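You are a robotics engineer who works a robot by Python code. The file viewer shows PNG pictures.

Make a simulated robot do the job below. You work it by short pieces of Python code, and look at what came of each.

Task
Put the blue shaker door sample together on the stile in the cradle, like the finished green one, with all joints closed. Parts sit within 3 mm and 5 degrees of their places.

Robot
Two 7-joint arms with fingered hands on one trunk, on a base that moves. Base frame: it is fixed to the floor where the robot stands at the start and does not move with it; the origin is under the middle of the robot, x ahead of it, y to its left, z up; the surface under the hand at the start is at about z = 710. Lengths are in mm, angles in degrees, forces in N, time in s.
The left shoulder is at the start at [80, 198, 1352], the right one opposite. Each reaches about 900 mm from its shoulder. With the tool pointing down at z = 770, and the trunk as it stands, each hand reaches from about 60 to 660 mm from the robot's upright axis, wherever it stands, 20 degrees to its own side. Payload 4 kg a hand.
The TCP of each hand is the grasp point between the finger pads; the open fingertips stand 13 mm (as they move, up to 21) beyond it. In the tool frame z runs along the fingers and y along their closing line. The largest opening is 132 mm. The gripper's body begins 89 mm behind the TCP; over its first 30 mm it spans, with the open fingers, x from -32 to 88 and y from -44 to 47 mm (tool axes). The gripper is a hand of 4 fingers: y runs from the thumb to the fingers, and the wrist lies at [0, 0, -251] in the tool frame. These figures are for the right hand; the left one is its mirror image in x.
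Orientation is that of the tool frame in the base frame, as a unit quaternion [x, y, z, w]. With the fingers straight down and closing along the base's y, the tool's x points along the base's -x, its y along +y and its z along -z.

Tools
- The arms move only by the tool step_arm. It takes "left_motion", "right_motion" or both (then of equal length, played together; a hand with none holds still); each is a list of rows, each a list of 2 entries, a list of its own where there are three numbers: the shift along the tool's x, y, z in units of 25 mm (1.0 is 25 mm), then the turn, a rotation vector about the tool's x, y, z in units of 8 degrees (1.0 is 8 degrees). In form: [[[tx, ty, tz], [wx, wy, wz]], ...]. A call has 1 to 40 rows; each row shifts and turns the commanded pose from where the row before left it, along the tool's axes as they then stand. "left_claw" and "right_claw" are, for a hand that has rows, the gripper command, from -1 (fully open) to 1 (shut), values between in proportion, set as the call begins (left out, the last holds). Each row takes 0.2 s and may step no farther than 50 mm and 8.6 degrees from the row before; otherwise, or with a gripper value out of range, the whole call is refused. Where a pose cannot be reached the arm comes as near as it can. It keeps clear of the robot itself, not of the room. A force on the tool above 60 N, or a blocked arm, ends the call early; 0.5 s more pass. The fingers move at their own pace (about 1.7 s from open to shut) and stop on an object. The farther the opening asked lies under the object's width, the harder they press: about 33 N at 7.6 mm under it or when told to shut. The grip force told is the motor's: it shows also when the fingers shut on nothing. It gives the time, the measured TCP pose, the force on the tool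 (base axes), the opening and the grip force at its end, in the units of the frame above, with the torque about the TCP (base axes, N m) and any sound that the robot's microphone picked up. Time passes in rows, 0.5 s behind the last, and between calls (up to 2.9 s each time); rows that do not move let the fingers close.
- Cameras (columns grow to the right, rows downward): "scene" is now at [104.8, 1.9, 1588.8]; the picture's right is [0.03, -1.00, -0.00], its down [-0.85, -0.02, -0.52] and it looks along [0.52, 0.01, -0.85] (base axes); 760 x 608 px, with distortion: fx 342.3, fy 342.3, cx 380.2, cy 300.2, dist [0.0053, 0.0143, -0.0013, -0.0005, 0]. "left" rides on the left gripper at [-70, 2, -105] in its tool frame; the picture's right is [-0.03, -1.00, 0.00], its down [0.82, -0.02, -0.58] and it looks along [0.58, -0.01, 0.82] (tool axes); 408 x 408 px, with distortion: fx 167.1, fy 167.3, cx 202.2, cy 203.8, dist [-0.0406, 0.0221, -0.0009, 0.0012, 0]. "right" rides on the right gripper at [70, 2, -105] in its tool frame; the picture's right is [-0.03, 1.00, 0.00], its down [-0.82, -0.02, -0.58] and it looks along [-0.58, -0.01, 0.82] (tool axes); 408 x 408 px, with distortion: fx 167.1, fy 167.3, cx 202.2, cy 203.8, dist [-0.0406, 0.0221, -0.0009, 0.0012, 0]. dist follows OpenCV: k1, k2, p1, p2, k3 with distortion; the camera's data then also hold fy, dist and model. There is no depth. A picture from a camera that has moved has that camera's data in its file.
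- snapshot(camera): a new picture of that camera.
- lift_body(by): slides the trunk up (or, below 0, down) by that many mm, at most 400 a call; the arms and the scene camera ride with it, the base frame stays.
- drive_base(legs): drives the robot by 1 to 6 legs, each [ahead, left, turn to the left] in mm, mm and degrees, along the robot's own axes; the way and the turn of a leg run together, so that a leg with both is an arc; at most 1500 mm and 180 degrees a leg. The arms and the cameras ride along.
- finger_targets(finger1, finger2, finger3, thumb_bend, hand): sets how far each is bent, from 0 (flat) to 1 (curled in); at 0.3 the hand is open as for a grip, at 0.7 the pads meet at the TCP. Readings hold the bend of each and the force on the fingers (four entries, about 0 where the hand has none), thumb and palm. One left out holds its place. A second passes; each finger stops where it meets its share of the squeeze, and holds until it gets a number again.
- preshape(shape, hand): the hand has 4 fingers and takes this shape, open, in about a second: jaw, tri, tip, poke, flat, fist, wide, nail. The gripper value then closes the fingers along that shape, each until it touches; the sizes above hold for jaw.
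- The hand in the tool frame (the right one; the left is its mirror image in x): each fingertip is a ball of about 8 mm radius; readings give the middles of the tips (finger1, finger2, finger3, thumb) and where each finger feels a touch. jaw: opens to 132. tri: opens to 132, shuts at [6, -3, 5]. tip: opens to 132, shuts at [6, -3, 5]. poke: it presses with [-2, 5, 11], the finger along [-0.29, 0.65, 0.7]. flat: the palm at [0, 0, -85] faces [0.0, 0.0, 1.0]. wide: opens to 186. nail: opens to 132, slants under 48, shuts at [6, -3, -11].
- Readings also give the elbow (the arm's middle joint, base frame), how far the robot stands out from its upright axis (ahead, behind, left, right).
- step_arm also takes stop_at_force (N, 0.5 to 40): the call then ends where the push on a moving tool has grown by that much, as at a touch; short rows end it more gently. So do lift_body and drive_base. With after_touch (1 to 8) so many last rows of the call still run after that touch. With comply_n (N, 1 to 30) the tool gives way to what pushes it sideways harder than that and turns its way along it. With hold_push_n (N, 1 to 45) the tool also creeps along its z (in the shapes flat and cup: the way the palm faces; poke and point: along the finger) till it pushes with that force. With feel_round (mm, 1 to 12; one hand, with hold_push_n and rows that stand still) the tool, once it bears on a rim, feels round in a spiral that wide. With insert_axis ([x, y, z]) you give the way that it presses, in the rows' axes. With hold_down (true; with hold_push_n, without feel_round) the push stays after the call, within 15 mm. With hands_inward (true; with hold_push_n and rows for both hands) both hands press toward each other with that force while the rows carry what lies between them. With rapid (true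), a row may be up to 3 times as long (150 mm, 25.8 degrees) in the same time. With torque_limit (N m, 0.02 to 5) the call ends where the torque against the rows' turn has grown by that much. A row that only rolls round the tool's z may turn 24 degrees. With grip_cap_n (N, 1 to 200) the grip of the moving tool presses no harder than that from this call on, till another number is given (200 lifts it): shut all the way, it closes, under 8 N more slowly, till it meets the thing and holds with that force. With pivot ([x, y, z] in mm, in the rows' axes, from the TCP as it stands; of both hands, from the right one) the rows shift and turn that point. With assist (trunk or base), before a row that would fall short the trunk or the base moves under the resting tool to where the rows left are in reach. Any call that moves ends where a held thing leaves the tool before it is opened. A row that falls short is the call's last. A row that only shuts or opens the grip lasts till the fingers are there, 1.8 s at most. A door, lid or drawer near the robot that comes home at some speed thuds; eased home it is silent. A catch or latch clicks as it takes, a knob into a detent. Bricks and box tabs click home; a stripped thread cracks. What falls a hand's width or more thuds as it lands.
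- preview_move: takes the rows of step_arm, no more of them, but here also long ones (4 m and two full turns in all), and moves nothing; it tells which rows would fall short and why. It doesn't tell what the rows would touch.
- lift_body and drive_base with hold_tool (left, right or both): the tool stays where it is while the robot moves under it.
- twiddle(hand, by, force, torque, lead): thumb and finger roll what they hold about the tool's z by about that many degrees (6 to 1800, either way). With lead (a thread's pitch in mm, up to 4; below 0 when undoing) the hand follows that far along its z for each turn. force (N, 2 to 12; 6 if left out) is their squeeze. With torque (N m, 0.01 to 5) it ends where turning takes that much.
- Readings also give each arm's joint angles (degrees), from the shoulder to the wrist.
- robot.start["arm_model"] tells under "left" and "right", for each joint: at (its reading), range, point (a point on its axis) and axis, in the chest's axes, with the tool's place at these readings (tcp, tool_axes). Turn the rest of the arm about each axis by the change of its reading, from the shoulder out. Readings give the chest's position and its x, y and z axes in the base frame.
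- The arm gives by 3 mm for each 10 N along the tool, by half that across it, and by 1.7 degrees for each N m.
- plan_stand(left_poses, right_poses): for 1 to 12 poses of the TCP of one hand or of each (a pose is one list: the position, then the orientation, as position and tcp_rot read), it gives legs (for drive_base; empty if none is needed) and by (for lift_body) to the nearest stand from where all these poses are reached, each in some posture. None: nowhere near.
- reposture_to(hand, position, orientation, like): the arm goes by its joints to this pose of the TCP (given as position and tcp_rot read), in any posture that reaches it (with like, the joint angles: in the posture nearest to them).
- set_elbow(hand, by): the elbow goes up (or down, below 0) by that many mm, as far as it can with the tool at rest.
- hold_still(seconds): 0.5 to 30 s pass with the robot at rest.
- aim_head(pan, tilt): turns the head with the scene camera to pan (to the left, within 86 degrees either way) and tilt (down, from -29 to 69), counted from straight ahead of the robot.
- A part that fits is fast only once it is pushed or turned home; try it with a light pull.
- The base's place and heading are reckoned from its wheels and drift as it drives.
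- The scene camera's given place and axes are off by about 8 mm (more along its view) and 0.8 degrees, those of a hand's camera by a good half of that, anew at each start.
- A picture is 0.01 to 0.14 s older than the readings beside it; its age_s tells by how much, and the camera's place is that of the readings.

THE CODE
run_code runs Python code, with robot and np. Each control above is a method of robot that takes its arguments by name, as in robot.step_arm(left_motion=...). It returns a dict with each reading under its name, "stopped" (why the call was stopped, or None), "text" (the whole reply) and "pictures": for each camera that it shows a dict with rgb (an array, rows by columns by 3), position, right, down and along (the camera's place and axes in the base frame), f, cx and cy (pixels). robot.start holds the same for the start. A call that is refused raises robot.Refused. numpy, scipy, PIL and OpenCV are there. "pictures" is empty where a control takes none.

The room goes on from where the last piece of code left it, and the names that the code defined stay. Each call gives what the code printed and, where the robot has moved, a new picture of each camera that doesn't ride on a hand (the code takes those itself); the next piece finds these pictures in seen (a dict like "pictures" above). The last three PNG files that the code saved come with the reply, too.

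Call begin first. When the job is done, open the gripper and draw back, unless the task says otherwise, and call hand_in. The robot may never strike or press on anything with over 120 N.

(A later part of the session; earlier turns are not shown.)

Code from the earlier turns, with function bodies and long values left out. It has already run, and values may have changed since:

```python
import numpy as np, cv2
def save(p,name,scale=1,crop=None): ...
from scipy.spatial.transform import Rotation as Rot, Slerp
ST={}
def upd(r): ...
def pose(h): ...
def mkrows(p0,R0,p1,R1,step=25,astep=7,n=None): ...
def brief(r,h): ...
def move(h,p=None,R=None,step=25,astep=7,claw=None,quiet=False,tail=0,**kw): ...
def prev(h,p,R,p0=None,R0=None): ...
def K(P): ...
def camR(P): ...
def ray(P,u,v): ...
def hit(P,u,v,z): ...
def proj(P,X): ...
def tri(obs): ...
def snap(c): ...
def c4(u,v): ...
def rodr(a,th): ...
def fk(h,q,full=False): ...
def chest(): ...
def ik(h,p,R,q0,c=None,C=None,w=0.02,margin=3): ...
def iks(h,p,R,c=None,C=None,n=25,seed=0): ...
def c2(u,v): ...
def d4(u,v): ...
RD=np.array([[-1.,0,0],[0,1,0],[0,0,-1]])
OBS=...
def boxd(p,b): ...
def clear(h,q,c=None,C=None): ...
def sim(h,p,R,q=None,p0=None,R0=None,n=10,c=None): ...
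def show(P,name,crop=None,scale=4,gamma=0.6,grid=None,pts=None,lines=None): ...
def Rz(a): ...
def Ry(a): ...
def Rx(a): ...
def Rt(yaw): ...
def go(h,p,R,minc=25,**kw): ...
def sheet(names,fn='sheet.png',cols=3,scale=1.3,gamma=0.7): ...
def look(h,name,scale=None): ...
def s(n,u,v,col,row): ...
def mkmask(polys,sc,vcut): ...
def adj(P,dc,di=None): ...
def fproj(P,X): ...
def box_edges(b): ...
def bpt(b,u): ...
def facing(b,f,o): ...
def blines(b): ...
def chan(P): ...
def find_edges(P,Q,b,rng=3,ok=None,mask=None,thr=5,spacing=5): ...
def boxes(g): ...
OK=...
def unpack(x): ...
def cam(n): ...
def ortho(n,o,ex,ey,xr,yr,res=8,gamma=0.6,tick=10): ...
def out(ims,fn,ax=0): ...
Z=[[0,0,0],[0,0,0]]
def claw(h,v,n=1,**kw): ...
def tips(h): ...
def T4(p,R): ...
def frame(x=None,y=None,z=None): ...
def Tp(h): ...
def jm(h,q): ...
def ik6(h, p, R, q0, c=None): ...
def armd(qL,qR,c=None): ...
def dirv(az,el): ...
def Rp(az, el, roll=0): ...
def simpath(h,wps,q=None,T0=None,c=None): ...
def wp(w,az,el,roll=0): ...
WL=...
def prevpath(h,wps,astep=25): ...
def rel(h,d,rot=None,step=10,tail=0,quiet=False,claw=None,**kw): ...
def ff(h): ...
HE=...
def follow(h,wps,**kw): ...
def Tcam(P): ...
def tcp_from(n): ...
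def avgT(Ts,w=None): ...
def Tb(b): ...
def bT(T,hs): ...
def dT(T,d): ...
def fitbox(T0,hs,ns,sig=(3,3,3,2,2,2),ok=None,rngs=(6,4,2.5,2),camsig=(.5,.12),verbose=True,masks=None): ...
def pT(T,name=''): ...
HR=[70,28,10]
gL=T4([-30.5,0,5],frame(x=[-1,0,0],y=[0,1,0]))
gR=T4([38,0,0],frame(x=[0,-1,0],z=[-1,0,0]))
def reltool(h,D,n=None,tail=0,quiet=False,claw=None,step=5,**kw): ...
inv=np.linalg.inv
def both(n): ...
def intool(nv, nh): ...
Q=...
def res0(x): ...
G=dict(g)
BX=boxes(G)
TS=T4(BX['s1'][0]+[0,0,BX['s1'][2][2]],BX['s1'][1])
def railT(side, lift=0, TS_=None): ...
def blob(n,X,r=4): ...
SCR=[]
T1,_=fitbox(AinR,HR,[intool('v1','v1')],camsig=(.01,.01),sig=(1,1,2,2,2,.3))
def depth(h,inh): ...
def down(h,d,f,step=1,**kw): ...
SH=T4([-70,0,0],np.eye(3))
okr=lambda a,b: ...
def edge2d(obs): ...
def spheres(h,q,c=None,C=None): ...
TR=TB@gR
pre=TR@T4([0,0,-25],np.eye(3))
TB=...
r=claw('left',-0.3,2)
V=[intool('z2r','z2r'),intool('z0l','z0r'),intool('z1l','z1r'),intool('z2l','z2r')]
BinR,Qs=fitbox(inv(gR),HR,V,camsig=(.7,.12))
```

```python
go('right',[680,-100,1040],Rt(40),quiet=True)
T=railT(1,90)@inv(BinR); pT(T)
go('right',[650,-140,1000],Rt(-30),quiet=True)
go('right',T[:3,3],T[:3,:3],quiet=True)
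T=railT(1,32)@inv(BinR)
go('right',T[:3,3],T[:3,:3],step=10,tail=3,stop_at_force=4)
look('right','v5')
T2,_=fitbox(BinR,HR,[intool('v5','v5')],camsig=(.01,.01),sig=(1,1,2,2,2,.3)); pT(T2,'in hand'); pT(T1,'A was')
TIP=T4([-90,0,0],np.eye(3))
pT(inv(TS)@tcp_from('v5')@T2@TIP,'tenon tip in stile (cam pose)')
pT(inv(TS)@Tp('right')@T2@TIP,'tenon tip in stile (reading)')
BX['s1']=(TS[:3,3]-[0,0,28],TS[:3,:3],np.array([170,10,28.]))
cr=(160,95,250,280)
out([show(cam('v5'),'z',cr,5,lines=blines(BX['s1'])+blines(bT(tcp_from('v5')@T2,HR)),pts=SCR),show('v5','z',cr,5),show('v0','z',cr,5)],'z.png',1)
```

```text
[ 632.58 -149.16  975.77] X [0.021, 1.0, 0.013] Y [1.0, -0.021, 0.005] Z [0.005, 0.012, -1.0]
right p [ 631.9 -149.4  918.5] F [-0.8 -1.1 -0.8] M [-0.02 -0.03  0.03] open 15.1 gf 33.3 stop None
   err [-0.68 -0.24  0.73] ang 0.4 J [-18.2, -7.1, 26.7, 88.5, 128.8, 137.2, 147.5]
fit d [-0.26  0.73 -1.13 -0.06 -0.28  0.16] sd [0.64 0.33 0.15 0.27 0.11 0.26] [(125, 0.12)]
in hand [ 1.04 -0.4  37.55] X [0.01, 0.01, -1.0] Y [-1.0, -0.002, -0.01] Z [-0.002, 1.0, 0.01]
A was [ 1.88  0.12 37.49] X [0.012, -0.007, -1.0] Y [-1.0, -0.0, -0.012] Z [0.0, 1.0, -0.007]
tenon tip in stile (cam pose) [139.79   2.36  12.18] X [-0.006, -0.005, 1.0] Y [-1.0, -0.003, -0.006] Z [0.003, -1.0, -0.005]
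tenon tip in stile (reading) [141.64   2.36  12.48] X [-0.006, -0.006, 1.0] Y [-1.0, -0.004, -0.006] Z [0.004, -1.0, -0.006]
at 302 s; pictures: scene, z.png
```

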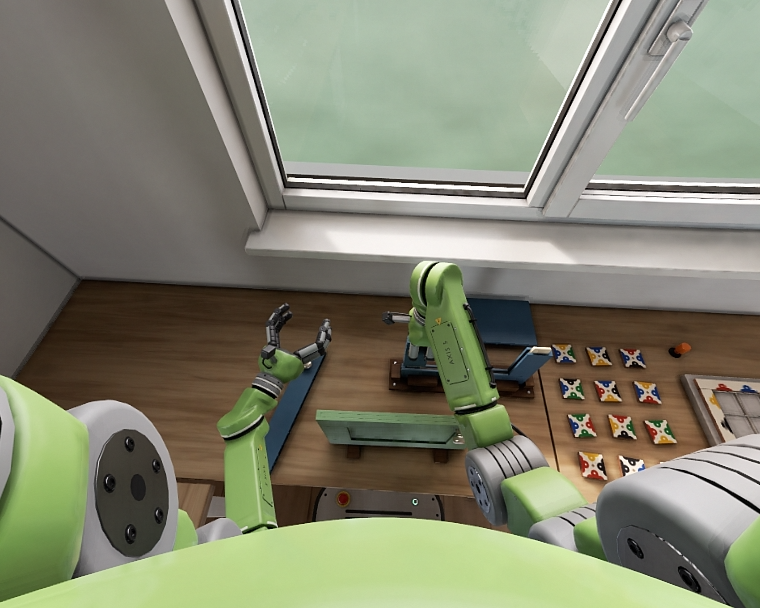

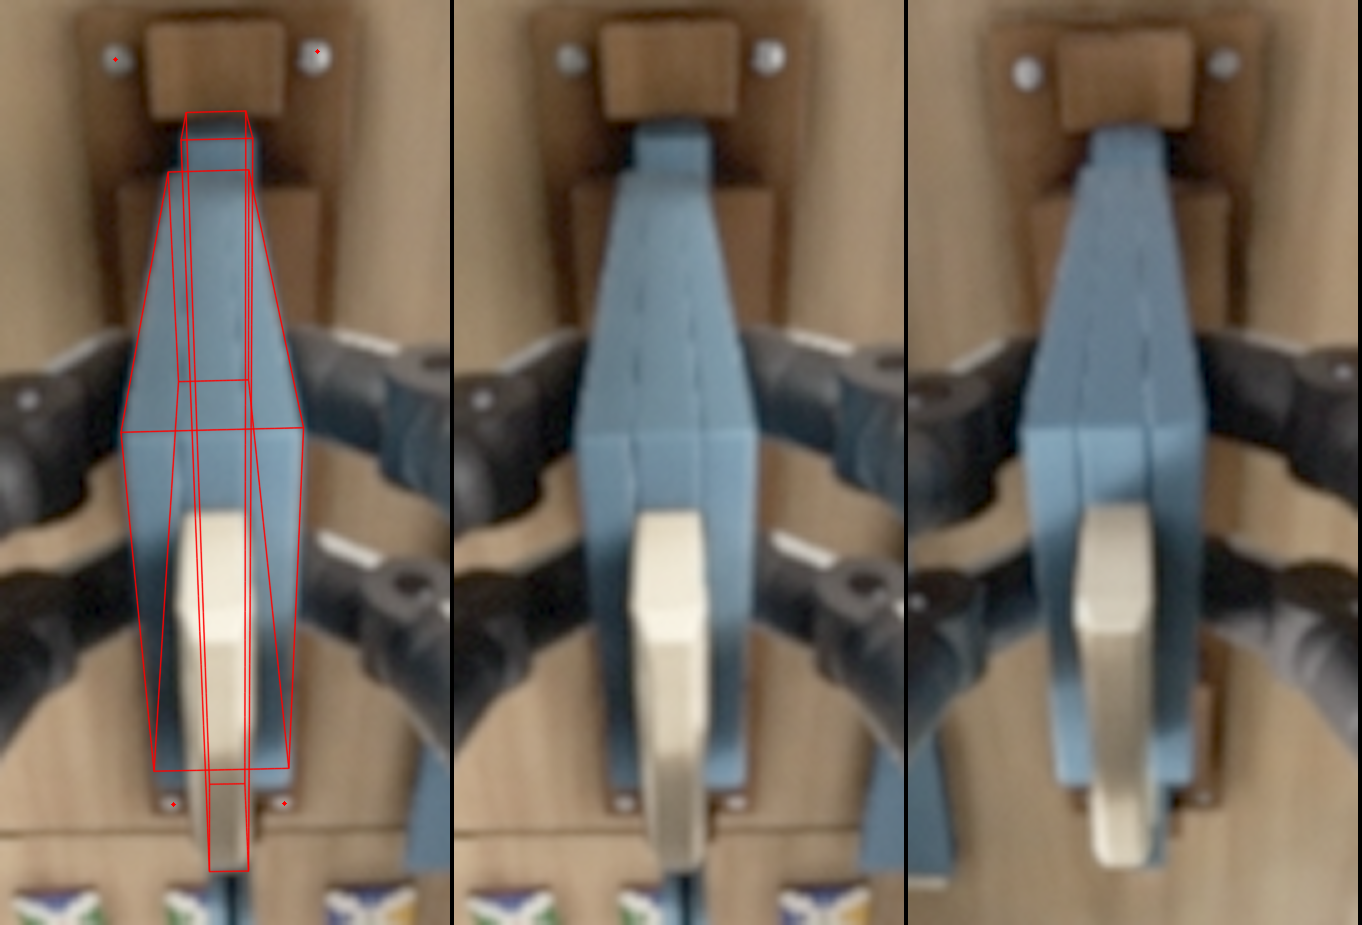

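```python
for lift in(25,22):
    look('right','v6')
    D=inv(avgT([tcp_from('v6'),Tp('right')]))@railT(1,lift)@T4([0,0.4,0],np.eye(3))@inv(T2); print(D[:3,3],np.degrees(Rot.from_matrix(D[:3,:3]).as_rotvec()))
    if lift==22: D[:3,:3]=np.eye(3); D[:2,3]*=0.6
    reltool('right',D,tail=3,stop_at_force=4)
look('right','v6')
pT(inv(TS)@tcp_from('v6')@T2@TIP,'tenon tip in stile (cam pose)')
pT(inv(TS)@Tp('right')@T2@TIP,'tenon tip in stile (reading)')
out([show(cam('v6'),'z',(170,95,240,175),10,pts=SCR),show('v2','z',(170,95,240,175),10)],'z.png',1)
```

```text
[1.51 1.62 7.35] [-0.32 -0.34  0.2 ]
right p [ 632.8 -148.1  910.2] F [-0.4 -0.1 -1. ] M [ 0.   -0.01  0.  ] open 15.1 gf 32.7 stop None
[0.33 0.33 1.99] [ 0.2   0.21 -0.21]
right p [ 633.6 -147.9  907.1] F [ 1.  -0.4 -1.4] M [-0.03 -0.01  0.01] open 15.1 gf 32.9 stop None
tenon tip in stile (cam pose) [140.12   0.44   1.8 ] X [0.003, 0.002, 1.0] Y [-1.0, 0.004, 0.003] Z [-0.004, -1.0, 0.002]
tenon tip in stile (reading) [141.94  -0.59   1.06] X [0.004, 0.004, 1.0] Y [-1.0, 0.004, 0.004] Z [-0.004, -1.0, 0.004]
at 304 s; pictures: scene, z.png
```

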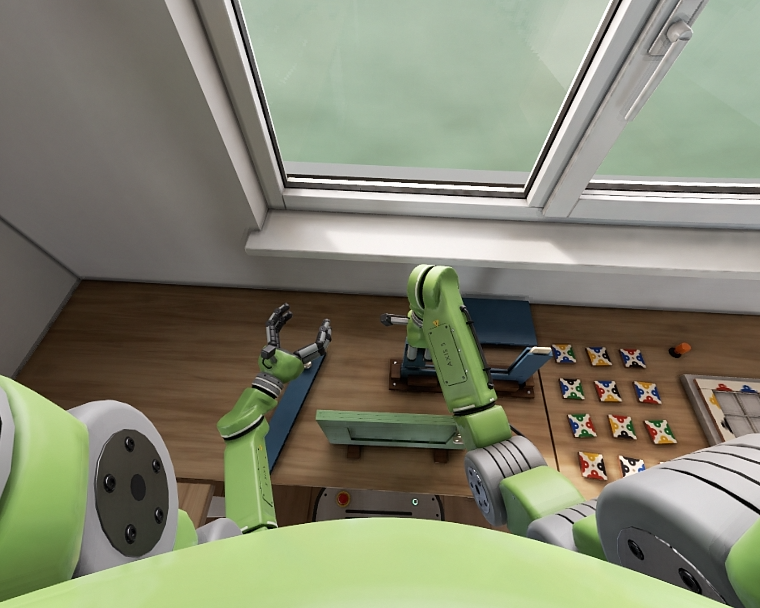

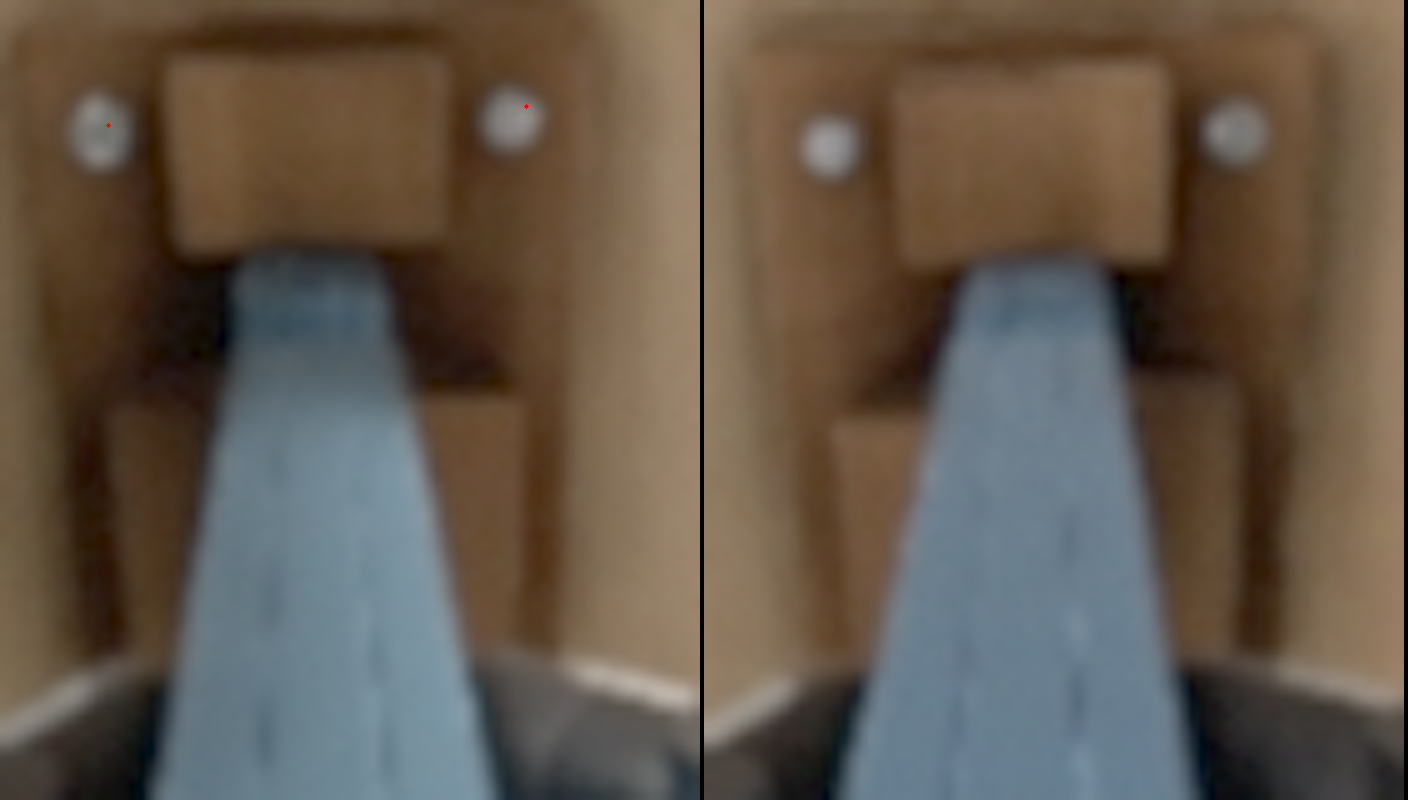

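```python
rel('right',[-0.8,1.7,0],step=1,quiet=True)
for i in range(5):
    r=down('right',6,7); print('   shoulder',depth('right',T2@SH)[:3,3])
    if r['stopped']: break
look('right','v7'); show('v7','z',(160,95,250,280),5)
```

```text
z [633.3, -147.8, 903.0] F [-0.4, -1.0, -1.0] M [0.0, 0.0, 0.01] |  []
   shoulder [142.11  -0.2   16.96]
z [632.2, -146.6, 896.4] F [-0.2, 0.6, -1.3] M [0.01, 0.0, 0.01] |  []
   shoulder [143.29   0.92  10.36]
z [633.1, -146.3, 889.8] F [0.6, 0.0, 0.2] M [-0.01, -0.03, 0.02] |  []
   shoulder [143.61   0.03   3.76]
z [633.2, -145.6, 883.8] F [0.1, -0.5, 1.9] M [0.01, -0.01, -0.02] |  []
   shoulder [144.31  -0.06  -2.24]
z [633.4, -146.0, 883.6] F [-0.2, -0.2, 2.0] M [0.0, 0.06, -0.02] | stopped in row 5 (right hand): the force on the tool changed by as muc []
   shoulder [144.21   0.04  -2.44]
at 315 s; pictures: scene, z.png
```

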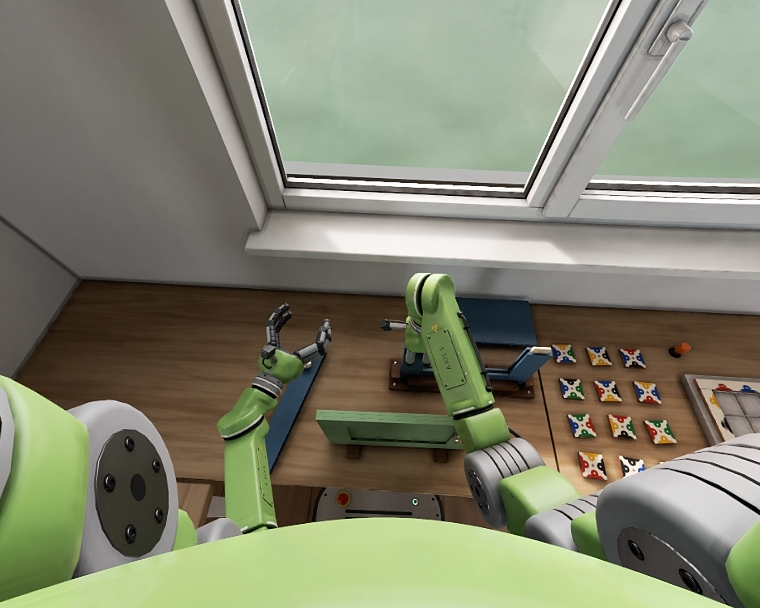

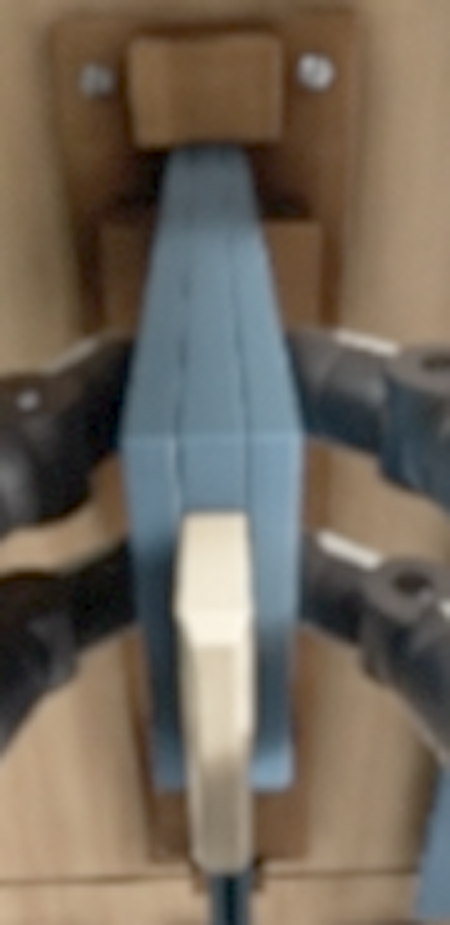

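```python
r=upd(robot.step_arm(right_motion=[Z]*8,hold_push_n=20)); brief(r,'right')
r=upd(robot.step_arm(right_motion=[Z]*8,hold_push_n=1)); brief(r,'right')
r=claw('right',0.0,2); brief(r,'right')
rel('right',[0,0,90],step=15,tail=2)
look('right','w4')
OBS['railB']=([621,-178,700],[646,-116,942])
go('right',[690,-200,985],Rt(0),tail=2,minc=15); look('right','w5')
go('right',[740,-230,985],Rt(80),quiet=True,minc=15)
go('right',[745,-230,980],Rt(175),minc=10,tail=2); look('right','w6')
TBs,Qs=fitbox(railT(1),HR,['w4','w5','w6'],sig=(3,2,2,1,1,1),ok=okr); pT(inv(TS)@TBs,'rail B in stile')
out([show(Q,'z',(60,60,330,300),2.1,lines=blines(BX['s1'])+blines(bT(TBs,HR))) for Q in Qs],'z.png',1)
```

```text
right p [ 633.5 -147.   885. ] F [-1.1 -4.2 17.6] M [0.02 0.07 0.04] open 16.0 gf 33.1 stop None
right p [ 631.5 -146.7  884.2] F [ 0.3 -0.6  0.8] M [ 0.03 -0.04  0.03] open 15.9 gf 33.3 stop None
right p [ 631.4 -146.5  883.7] F [1.1 0.1 0.3] M [ 0.    0.   -0.02] open 65.1 gf 0.1 stop None
right p [ 633.5 -147.2  971.5] F [0.5 0.8 0.3] M [ 0.02 -0.02  0.  ] open 65.1 gf 0.0 stop None
right p [ 689.  -198.9  987.6] F [ 0.1  0.  -0.6] M [ 0.    0.   -0.03] open 65.1 gf 0.1 stop None
   err [-1.   1.1  2.6] ang 0.4 J [-10.0, -9.0, 54.9, 64.8, 123.3, 143.3, 43.4]
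   clearance (58, 'sill', 'kn')
right p [ 744.2 -229.1  977.6] F [ 0.3  0.4 -0.7] M [-0.03 -0.03  0.01] open 65.1 gf 0.0 stop None
   err [-0.8  0.9 -2.4] ang 0.3 J [-4.9, -3.3, 70.9, 30.4, 138.5, 121.0, -121.7]
fit d [-0.02 -0.6  -0.58  0.11 -0.02 -1.09] sd [1.03 0.49 0.49 0.31 0.14 0.26] [(112, 0.08), (116, 0.13), (70, 0.32)]
rail B in stile [142.6    0.58  69.98] X [0.019, -0.0, 1.0] Y [-1.0, -0.002, 0.019] Z [0.002, -1.0, -0.0]
at 332 s; pictures: scene, z.png
```

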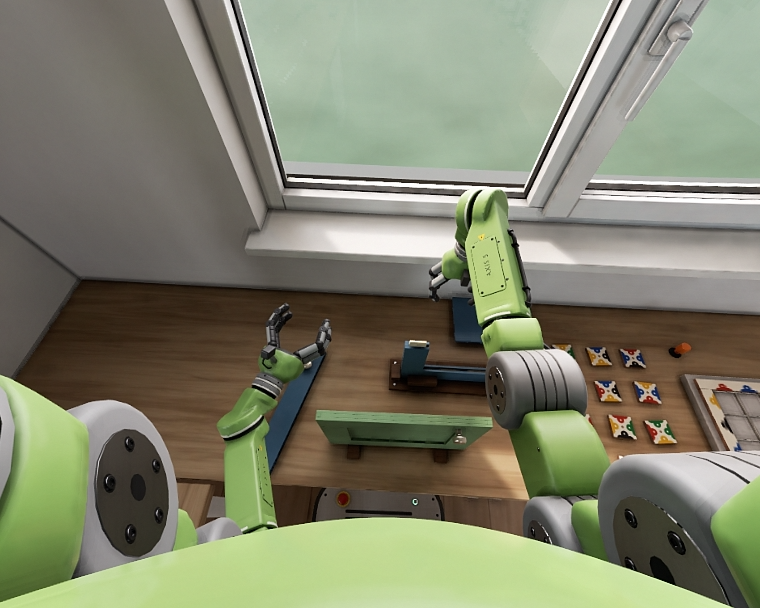

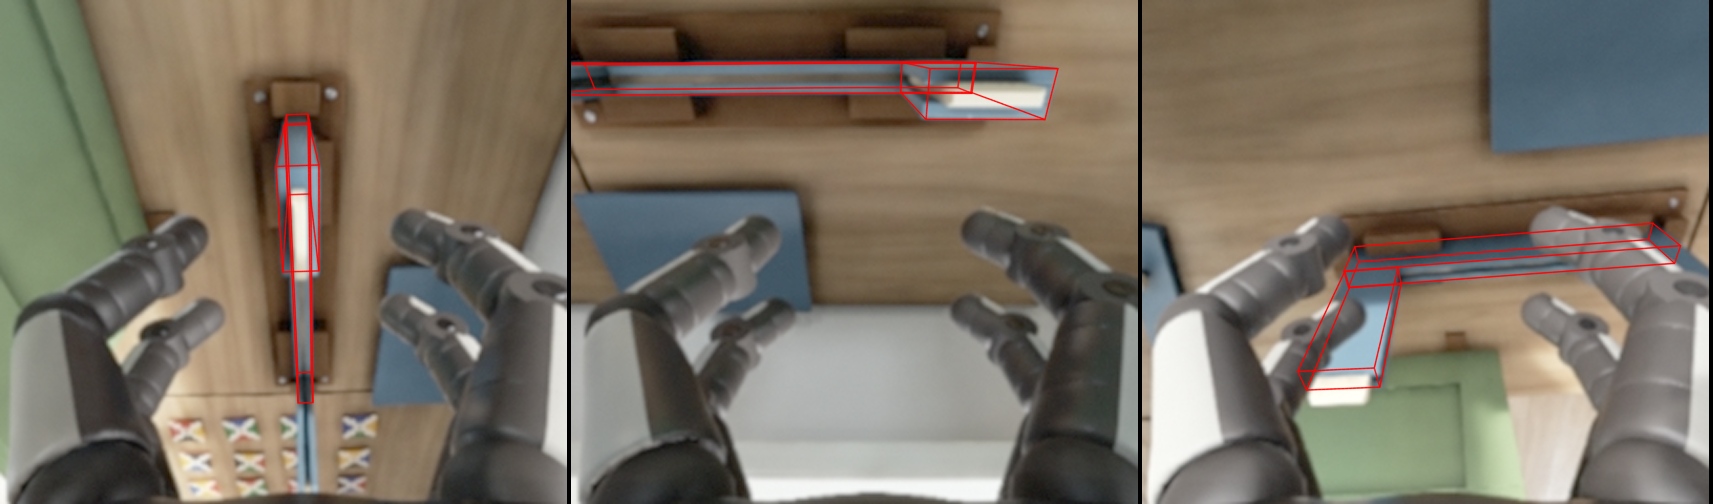

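```python
go('right',[700,-400,1040],Rt(80),quiet=True,minc=15)
go('right',[690,-420,1060],Rt(0),minc=15)
r=upd(robot.lift_body(by=-70)); print(r['chest position'],clear('left',ST['left_joint angles']),clear('right',ST['right_joint angles']))
OBS['stile2']=([450,130,700],[800,290,762])
W2=[([720,110,920],Rp(-25,-5,90)),([740,70,900],Rp(-35,-12,180)),([765,20,795],Rp(-40,-20,180))]
print(ST['left_joint angles'])
simpath('left',W2); _=prevpath('left',W2)
print((T4(*W2[-1])@HE['left'])[:3,3])
```

```text
right p [ 691.9 -421.  1061.1] F [ 0.4 -0.3 -0.7] M [-0.01  0.02  0.01] open 65.1 gf 0.0 stop None
   err [ 1.9 -1.   1.1] ang 0.2 J [19.9, -7.4, 72.3, 49.4, 116.6, 151.8, 6.8]
[198.7, -72.9, 1351.2] {'green': (66, 'fa'), 'sill': (191, 'kn'), 'wall': (231, 'kn'), 'window': (323, 'kn'), 'table': (125, 'fa'), 'railA': (455, 'kn'), 'stile1': (178, 'kn'), 'railB': (171, 'kn')} {'green': (127, 'ua2'), 'sill': (139, 'kn'), 'wall': (178, 'kn'), 'window': (239, 'fa'), 'table': (308, 'kn'), 'railA': (82, 'kn'), 'stile1': (238, 'kn'), 'railB': (192, 'kn')}
[25.2, -21.0, -6.4, 97.3, -85.9, 56.6, 137.0]
sim left [720. 110. 920.] q [  23.  -15.   -4.  101. -104.   56.   69.] maxerr 0 {'green': (63, 'fa'), 'stile2': (76, 'kn')}
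sim left [740.  70. 900.] q [  18.   -8.   -5.   98. -118.   62.  -14.] maxerr 0 {'green': (54, 'fa'), 'stile2': (67, 'cam')}
sim left [765.  20. 795.] q [   9.    5.  -10.   77. -114.   53.  -21.] maxerr 0 {'green': (31, 'fa0'), 'table': (32, 'cam'), 'stile2': (6, 'cam')}
10 every row is in reach
[670.27  97.4  765.35]
at 340 s; pictures: scene
```

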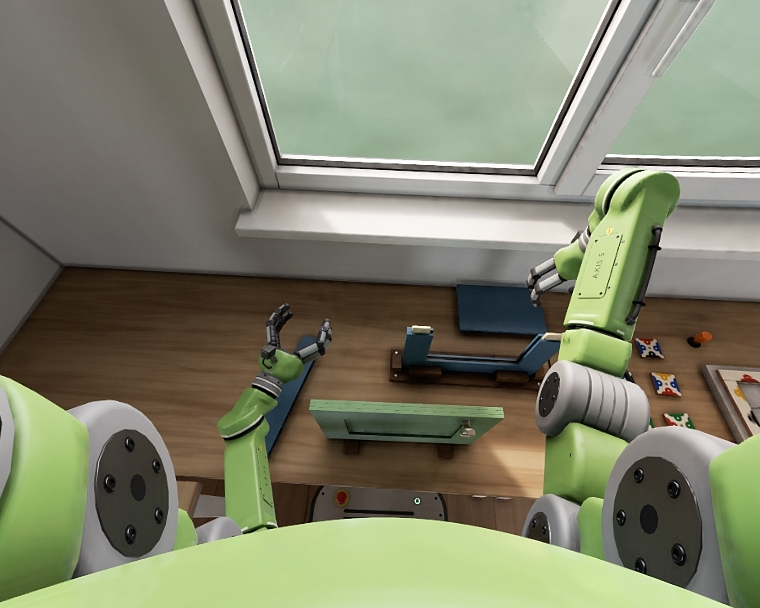

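```python
OBS['stile2']=([450,160,700],[700,290,731]); OBS['stile2b']=([700,128,700],[800,215,760])
W2=[([720,115,920],Rp(-25,-5,90)),([745,75,900],Rp(-35,-12,180)),([785,30,800],Rp(-40,-20,180))]
follow('left',W2,step=15,stop_at_force=8,minc=10)
look('left','lo0',2.2)
Q=cam('lo0'); uv=fproj(Q,BX['P'][0][None])[0][0]; print(uv,Q['position'])
show(Q,'z2',(uv[0]-60,uv[1]-30,uv[0]+60,uv[1]+30),10,0.45,grid=10)
```

```text
left p [722.8 117.9 917.5] F [0.2 0.7 0.3] M [-0.02 -0.02 -0.01] open 84.5 gf 0.0 stop None
   err [ 2.8  2.9 -2.5] ang 0.3 J [24.2, -15.4, -2.1, 99.6, -105.0, 56.8, 68.9]
left p [743.8  73.3 900.9] F [-1.1 -0.4  0.1] M [-0.02  0.    0.01] open 84.5 gf 0.1 stop None
   err [-1.2 -1.7  0.9] ang 0.5 J [18.8, -8.6, -2.2, 95.9, -117.7, 62.7, -14.9]
   clearance (54, 'green', 'fa')
Traceback (most recent call last):
  File "code60", line 4, in <module>
    follow('left',W2,step=15,stop_at_force=8,minc=10)
    ~~~~~~^^^^^^^^^^^^^^^^^^^^^^^^^^^^^^^^^^^^^^^^^^^
  File "code30", line 5, in follow
    r=go(h,p,R,**kw)
  File "code13", line 12, in go
    if worst[0]<minc: raise Exception(f'clearance {worst}')
                      ^^^^^^^^^^^^^^^^^^^^^^^^^^^^^^^^^^^^^
Exception: clearance (1, 'stile2b', 'cam')
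at 347 s; pictures: scene
```

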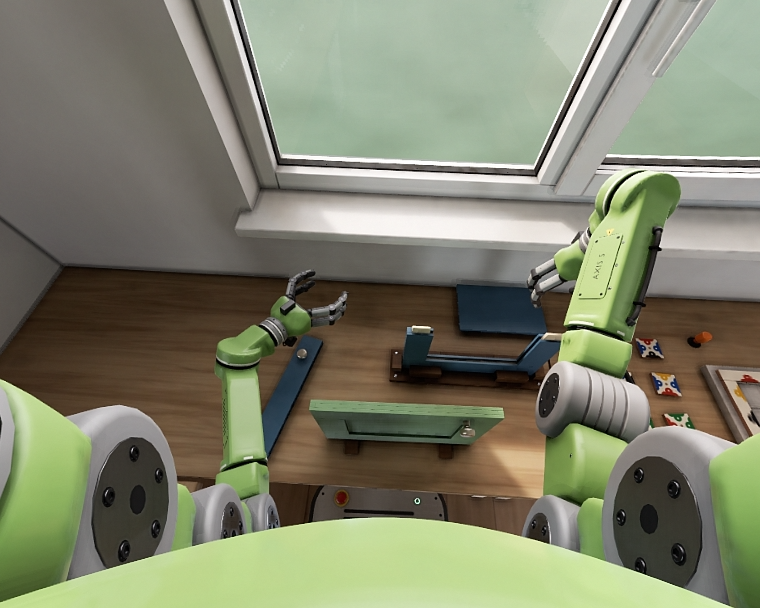

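```python
OBS['stile2']=([450,128,700],[800,290,731]); OBS['stile2b']=([714,156,700],[752,194,762])
follow('left',W2[2:],step=12,stop_at_force=8,minc=10)
look('left','lo0',2.2)
Q=cam('lo0'); uv=fproj(Q,BX['P'][0][None])[0][0]; print(uv,Q['position'])
show(Q,'z2',(uv[0]-60,uv[1]-30,uv[0]+60,uv[1]+30),10,0.45,grid=10)
```

```text
left p [785.2  29.7 799.7] F [ 0.1 -0.9 -0.4] M [ 0.    0.01 -0.02] open 84.5 gf 0.0 stop None
   err [ 0.2 -0.3 -0.3] ang 0.3 J [9.9, 6.3, -6.9, 72.2, -114.8, 55.0, -21.6]
   clearance (20, 'stile2', 'cam')
[ 68.67 143.18] [689.53 109.42 768.15]
at 352 s; pictures: scene, lo0.png, z2.png
```

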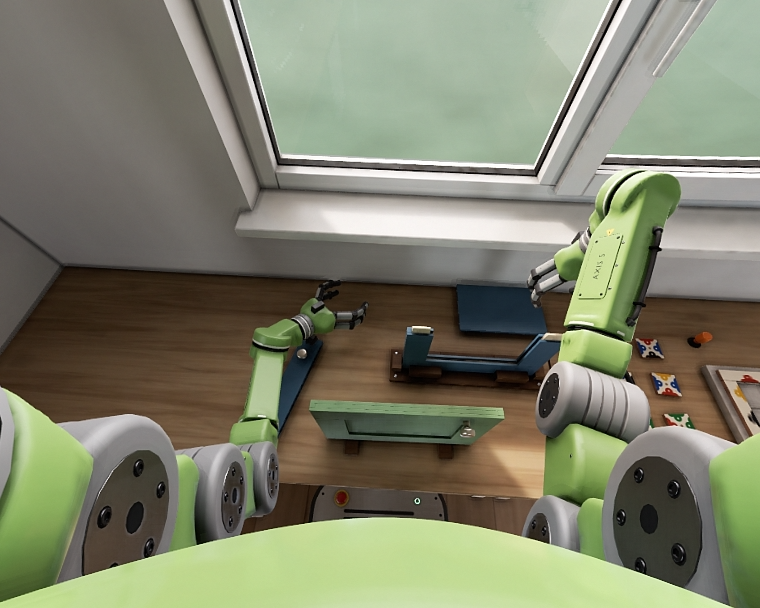

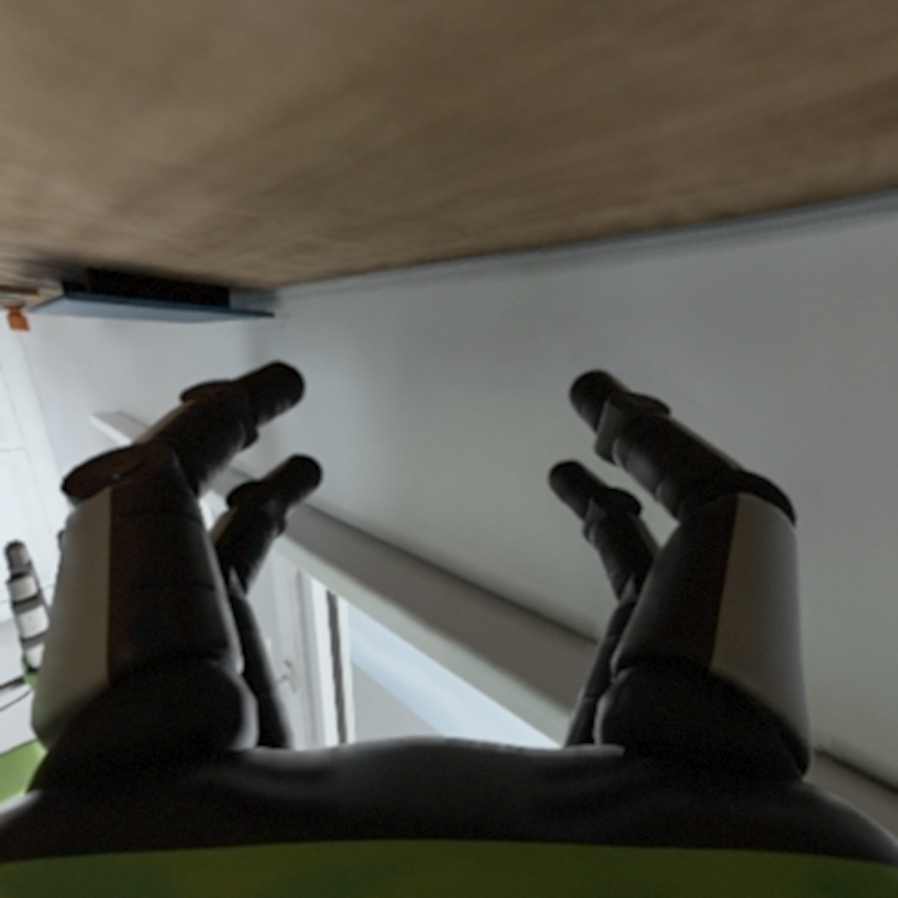

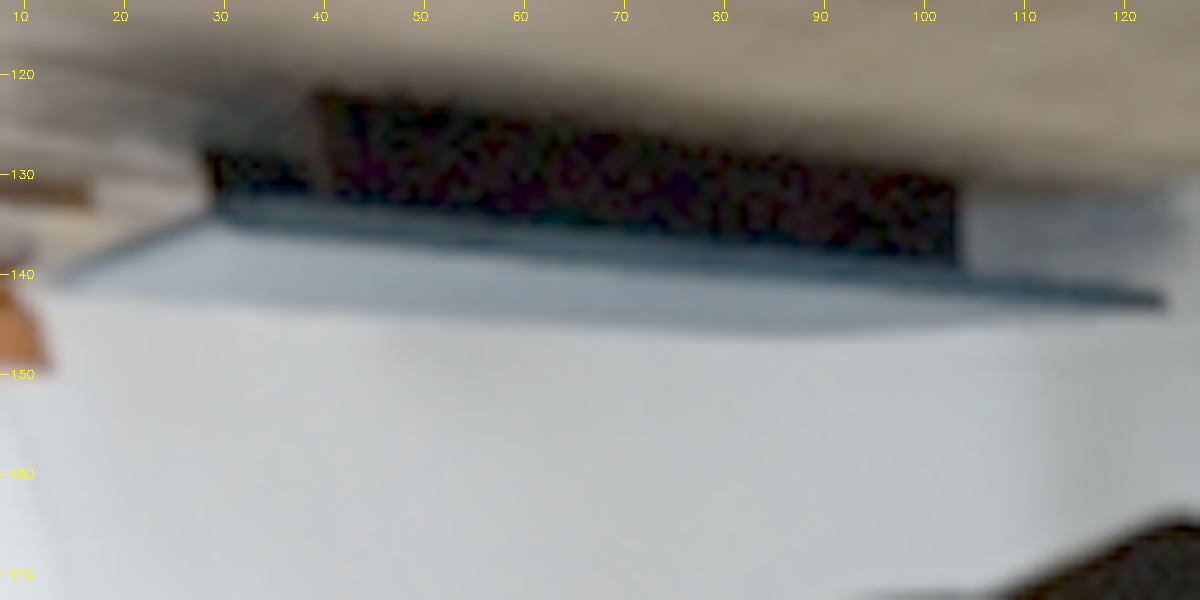

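```python
Q=cam('lo0')
for n,u,v in[('near batten front',38.8,121.5),('near batten back',103.5,130.8),('far batten front',28,127.5),('wall',250,110),('wall',400,88),('wall',150,127)]:
    print(n,hit(Q,u,v,710))
    o,d=ray(Q,u,v); print('    at y=-330',o+d*(-330-o[1])/d[1],' y=-470',o+d*(-470-o[1])/d[1])
show(Q,'z2',(5,115,135,150),10,0.45,grid=10,lines=blines(BX['P']))
print(hit(cam('x2'),193,302,710))
```

```text
near batten front [ 753.29 -334.58  710.  ]
    at y=-330 [ 752.64 -330.    710.6 ]  y=-470 [ 772.74 -470.    692.27]
near batten back [ 865.38 -339.79  710.  ]
    at y=-330 [ 861.55 -330.    711.27]  y=-470 [ 916.35 -470.    693.15]
far batten front [ 750.95 -459.11  710.  ]
    at y=-330 [ 737.  -330.   723.2]  y=-470 [ 752.12 -470.    708.89]
wall [894.85  12.72 710.  ]
    at y=-330 [1622.59 -330.    503.9 ]  y=-470 [1919.87 -470.    419.72]
wall [905.96 132.61 710.  ]
    at y=-330 [-3410.46  -330.    1869.62]  y=-470 [-4716.73  -470.    2220.55]
wall [ 898.08 -197.85  710.  ]
    at y=-330 [ 987.78 -330.    684.99]  y=-470 [1082.8 -470.   658.5]
[ 756.51 -335.4   710.  ]
at 352 s; pictures: z2.png
```

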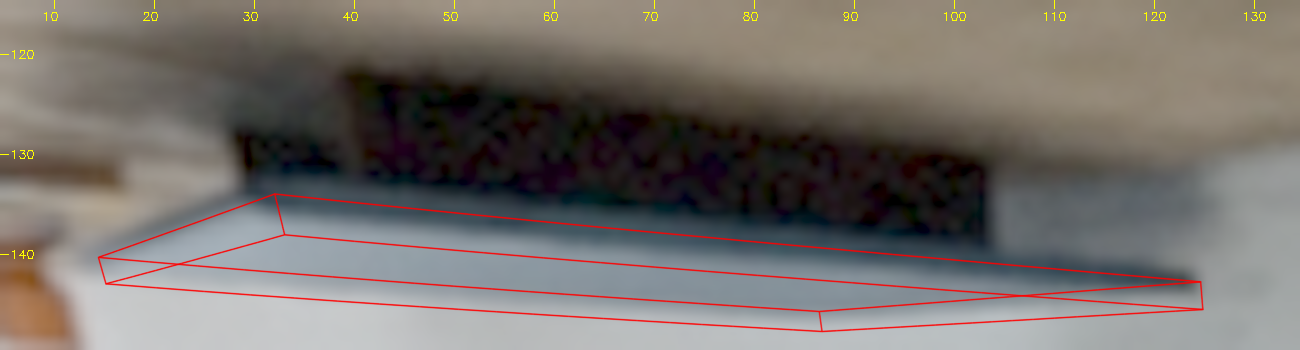

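```python
rel('left',[0,0,25])
RDg=Rz(-1.3)@Ry(-15)@RD
W3=[([740,-400,960],Rt(-1.3)),([775,-400,860],RDg),([830,-400,790],RDg),([830,-400,755],RDg)]
simpath('right',W3); _=prevpath('right',W3)
```

```text
left p [784.3  30.5 825. ] F [-0.1 -0.2 -0.1] M [ 0.    0.02 -0.01] open 84.5 gf 0.0 stop None
sim right [ 740. -400.  960.] q [ 16.   5.  58.  46. 125. 142.  20.] maxerr 0 {'railA': (78, 'kn')}
sim right [ 775. -400.  860.] q [ 16.   3.  37.  61. 151. 105.  42.] maxerr 0 {'green': (52, 'fa0'), 'sill': (59, 'wr'), 'railA': (13, 'cam')}
sim right [ 830. -400.  790.] q [ 15.  23.  19.  43. 160.  83.  52.] maxerr 0 {'green': (51, 'fa0'), 'sill': (10, 'wr'), 'wall': (41, 'kn'), 'railA': (20, 'cam')}
sim right [ 830. -400.  755.] q [ 14.  38. -12.  55. 161.  78.  54.] maxerr 3 {'green': (56, 'fa0'), 'sill': (11, 'wr'), 'wall': (41, 'kn'), 'table': (67, 'kn'), 'railA': (27, 'fa'), 'stile1': (76, 'cam')}
6 every row is in reach
at 353 s; pictures: scene
```

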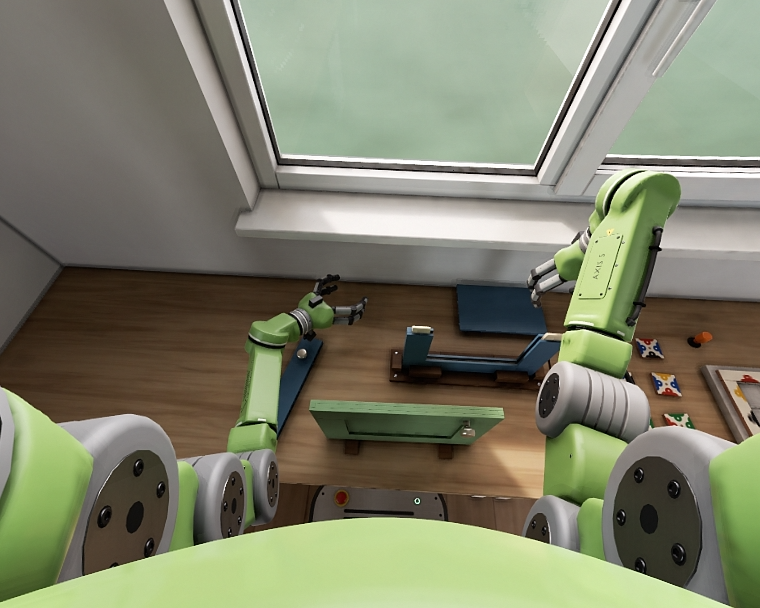

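```python
RDg=Ry(-8)@Rt(88.7)
claw('right',0.65,2)
W3=[([735,-400,1000],Rt(60)),([745,-400,880],Ry(-4)@Rt(88.7)),([795,-400,810],RDg),([812,-400,775],RDg)]
q=simpath('right',W3+[([812,-400,752],RDg),([784,-400,752],RDg)]); _=prevpath('right',W3+[([812,-400,752],RDg),([784,-400,752],RDg)])
```

```text
sim right [ 735. -400. 1000.] q [ 16.   1.  78.  30. 126. 140. -40.] maxerr 0 {'sill': (74, 'kn')}
sim right [ 745. -400.  880.] q [ 16.  -1.  62.  36. 144. 113. -52.] maxerr 0 {'sill': (37, 'kn'), 'railA': (26, 'kn')}
sim right [ 795. -400.  810.] q [ 15.  14.  41.  30. 155.  92. -42.] maxerr 0 {'sill': (24, 'wr'), 'wall': (34, 'kn'), 'railA': (35, 'kn')}
sim right [ 812. -400.  775.] q [ 15.  25.  28.  24. 159.  82. -37.] maxerr 0 {'sill': (13, 'wr'), 'wall': (17, 'kn'), 'railA': (59, 'fa')}
sim right [ 812. -400.  752.] q [ 15.  30.  21.  22. 161.  76. -36.] maxerr 0 {'sill': (13, 'wr'), 'wall': (17, 'kn'), 'table': (61, 'kn'), 'railA': (46, 'fa')}
sim right [ 784. -400.  752.] q [ 15.  18.  31.  28. 159.  81. -38.] maxerr 0 {'green': (69, 'fa0'), 'sill': (19, 'wr'), 'wall': (20, 'kn'), 'table': (61, 'kn'), 'railA': (33, 'fa'), 'stile1': (52, 'kn')}
10 every row is in reach
at 355 s; pictures: scene
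```

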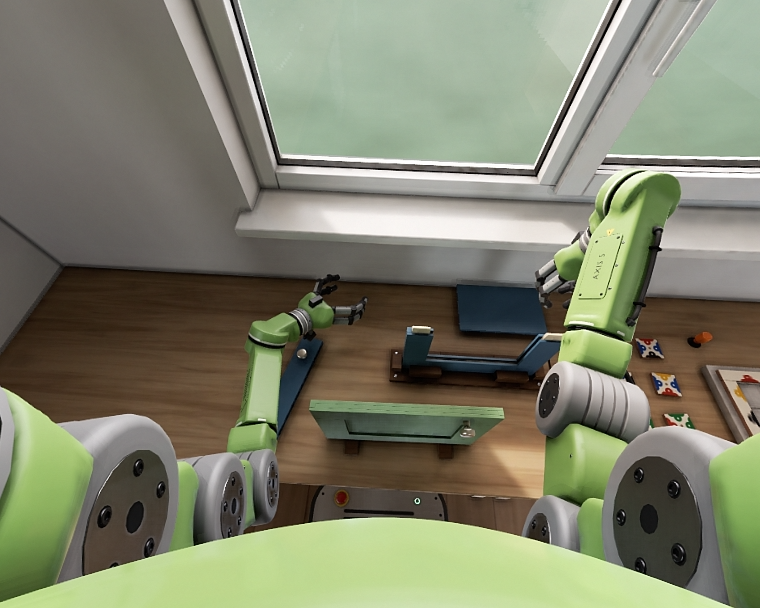

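```python
RDg=Ry(-7)@Rt(88.7)
follow('right',[([735,-400,1000],Rt(60)),([747,-400,880],Ry(-4)@Rt(88.7)),([792,-400,810],RDg),([807,-400,770],RDg)],step=15,minc=8,stop_at_force=8)
print(clear('right',ST['right_joint angles']),ST['stands out'][0]+197.5)
r=down('right',22,3); ff('right'); print(ST['right_opening'],ST['right_joint angles'],clear('right',ST['right_joint angles']))
both('d0')
out([show(cam('d0r'),'z',None,2,lines=blines(BX['P'])),show('d0l','z',(0,100,160,260),5)],'z.png',1)
```

```text
right p [ 735.9 -399.6  999.6] F [ 0.4  0.6 -0.9] M [0.04 0.03 0.03] open 21.4 gf 0.0 stop None
   err [ 0.9  0.4 -0.4] ang 0.5 J [15.6, 0.9, 77.5, 31.1, 125.2, 140.7, -40.2]
right p [ 745.8 -401.1  881.2] F [-0.5  0.4 -0.5] M [0.   0.01 0.  ] open 21.4 gf 0.0 stop None
   err [-1.2 -1.1  1.2] ang 0.5 J [16.4, -0.7, 60.4, 37.7, 143.7, 114.4, -52.4]
   clearance (29, 'railA', 'kn')
right p [ 793.  -398.1  809.7] F [-0.1 -0.1 -0.1] M [ 0.   -0.01 -0.02] open 21.4 gf 0.0 stop None
   err [ 1.   1.9 -0.3] ang 0.4 J [14.8, 14.6, 39.6, 31.4, 153.2, 94.5, -42.3]
   clearance (25, 'sill', 'wr')
right p [ 807.6 -402.6  770.3] F [ 0.  -0.2  0.2] M [ 0.04 -0.02 -0.01] open 21.4 gf 0.0 stop None
   err [ 0.6 -2.6  0.3] ang 0.4 J [14.8, 24.5, 26.9, 26.1, 157.7, 83.6, -37.7]
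   clearance (16, 'sill', 'wr')
{'green': (94, 'fa0'), 'sill': (16, 'wr'), 'wall': (22, 'kn'), 'window': (114, 'kn'), 'table': (81, 'kn'), 'railA': (54, 'fa'), 'stile1': (78, 'kn'), 'railB': (157, 'fa0'), 'stile2': (501, 'kn'), 'stile2b': (525, 'kn')} 862.5
z [807.0, -401.8, 757.7] F [-0.4, 0.7, 0.5] M [-0.01, 0.0, 0.0] | stopped in row 16 (right hand): the force on the tool changed by as mu []
   fingers [0.3, 0.1, 0.1, 0.0, 0.0, 0.0] tips [ 18.1  20.5   4.6 -18.2  19.7   4.4 -18.5 -19.    4.7  18.  -19.4   6. ]
21.9 [14.7, 27.1, 23.1, 24.8, 158.9, 80.3, -36.5] {'green': (94, 'fa0'), 'sill': (18, 'wr'), 'wall': (21, 'kn'), 'window': (113, 'kn'), 'table': (69, 'kn'), 'railA': (48, 'fa'), 'stile1': (76, 'kn'), 'railB': (154, 'fa0'), 'stile2': (499, 'kn'), 'stile2b': (522, 'wr')}
at 373 s; pictures: scene, z.png
```

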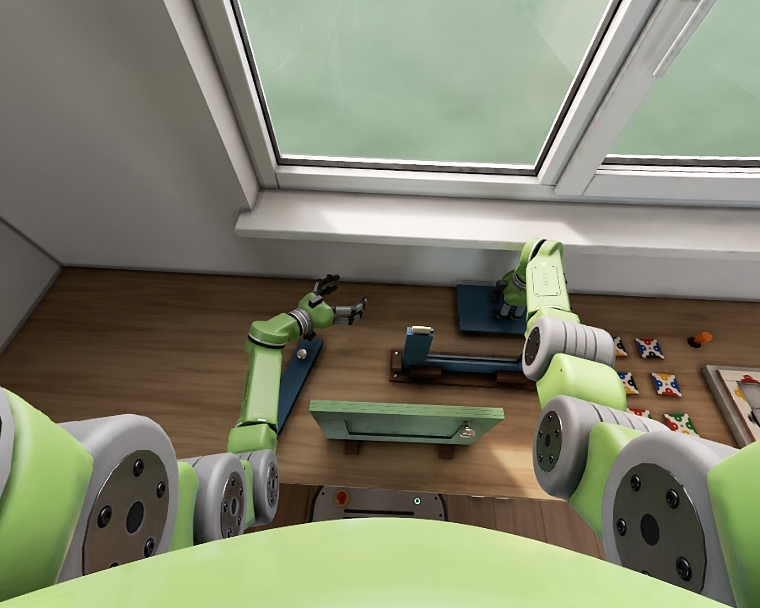

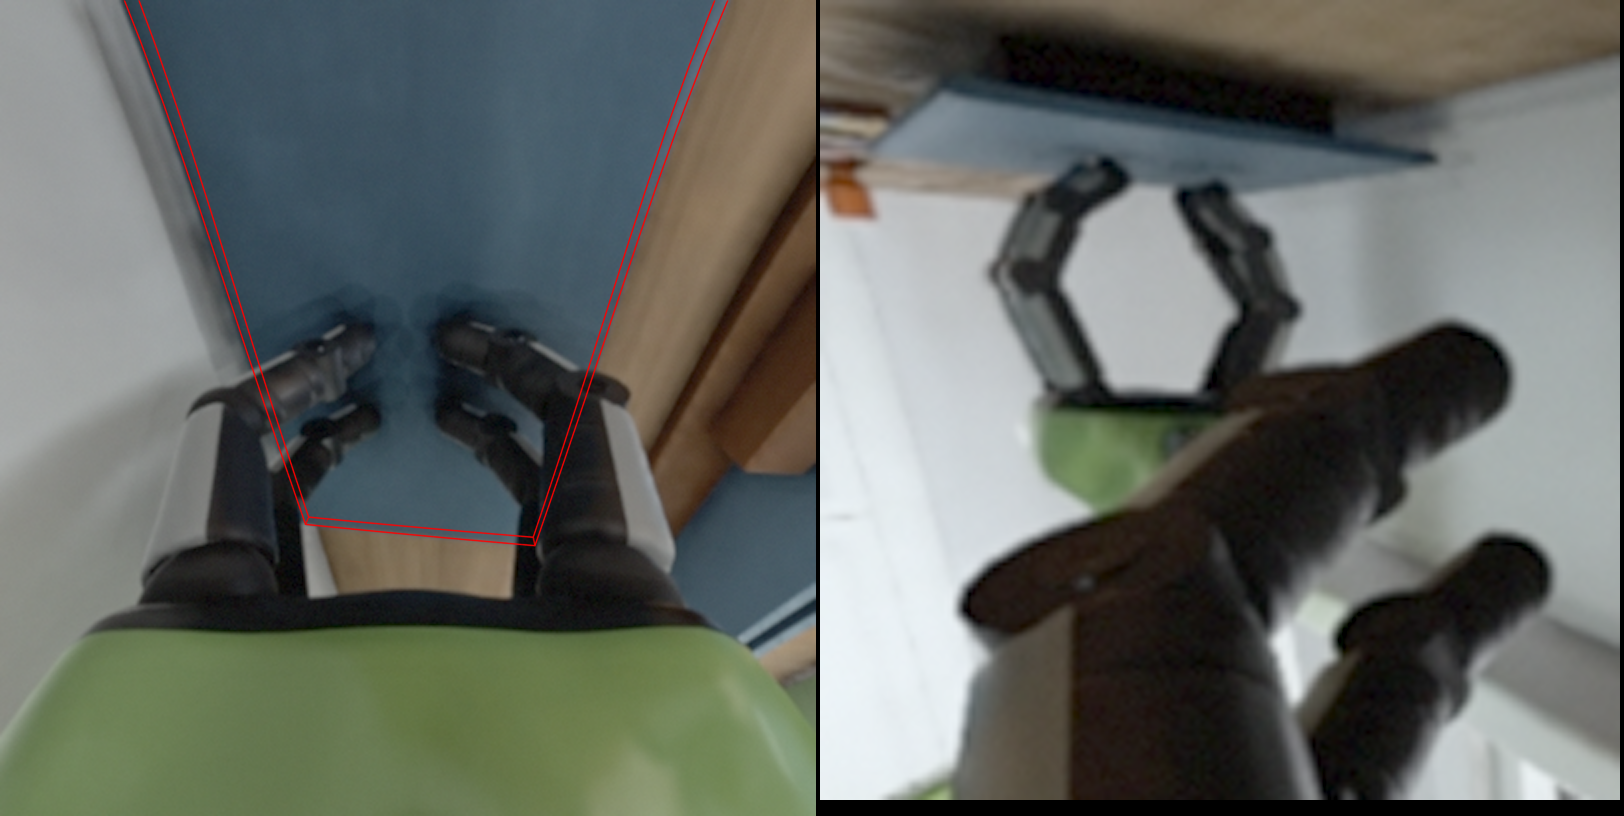

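```python
G['pz']=740.8; BX['P']=boxes(G)['P']; HP=[119.8,75.8,3]; TP=Tb(BX['P'])
r=upd(robot.step_arm(right_motion=[Z]*5,hold_push_n=4)); brief(r,'right')
rel('right',[-14,0.3,0],step=1.5,hold_push_n=4); ff('right')
both('d1')
TP0=TP.copy(); TP0[0,3]-=12
TP,Qs=fitbox(TP0,HP,['d1r'],sig=(6,8,.3,.1,.1,4),ok=OK['P'],rngs=(14,8,4,2)); pT(TP)
out([show(Qs[0],'z',None,2,lines=blines(bT(TP,HP))),show('d1l','z',(0,100,160,260),5)],'z.png',1)
```

```text
right p [ 807.8 -402.1  758.1] F [-2.5  0.1  4.7] M [-0.07  0.14 -0.03] open 22.0 gf 0.0 stop None
right p [ 795.6 -401.2  757.7] F [1.5 0.7 7.2] M [ 0.06  0.03 -0.04] open 22.1 gf 0.1 stop None
   fingers [2.0, 3.5, 0.0, 0.0, 0.0, 0.0] tips [ 18.8  21.    4.4 -17.5  18.4   5.3 -18.5 -19.    4.7  18.  -19.4   6. ]
fit d [  1.61 -10.64   0.    -0.02   0.     0.02] sd [1.38 0.65 0.3  0.1  0.1  0.22] [(85, 0.07)]
 [ 805.93 -398.66  737.8 ] X [0.022, 1.0, -0.0] Y [-1.0, 0.022, -0.0] Z [-0.0, 0.0, 1.0]
at 377 s; pictures: scene, z.png
```

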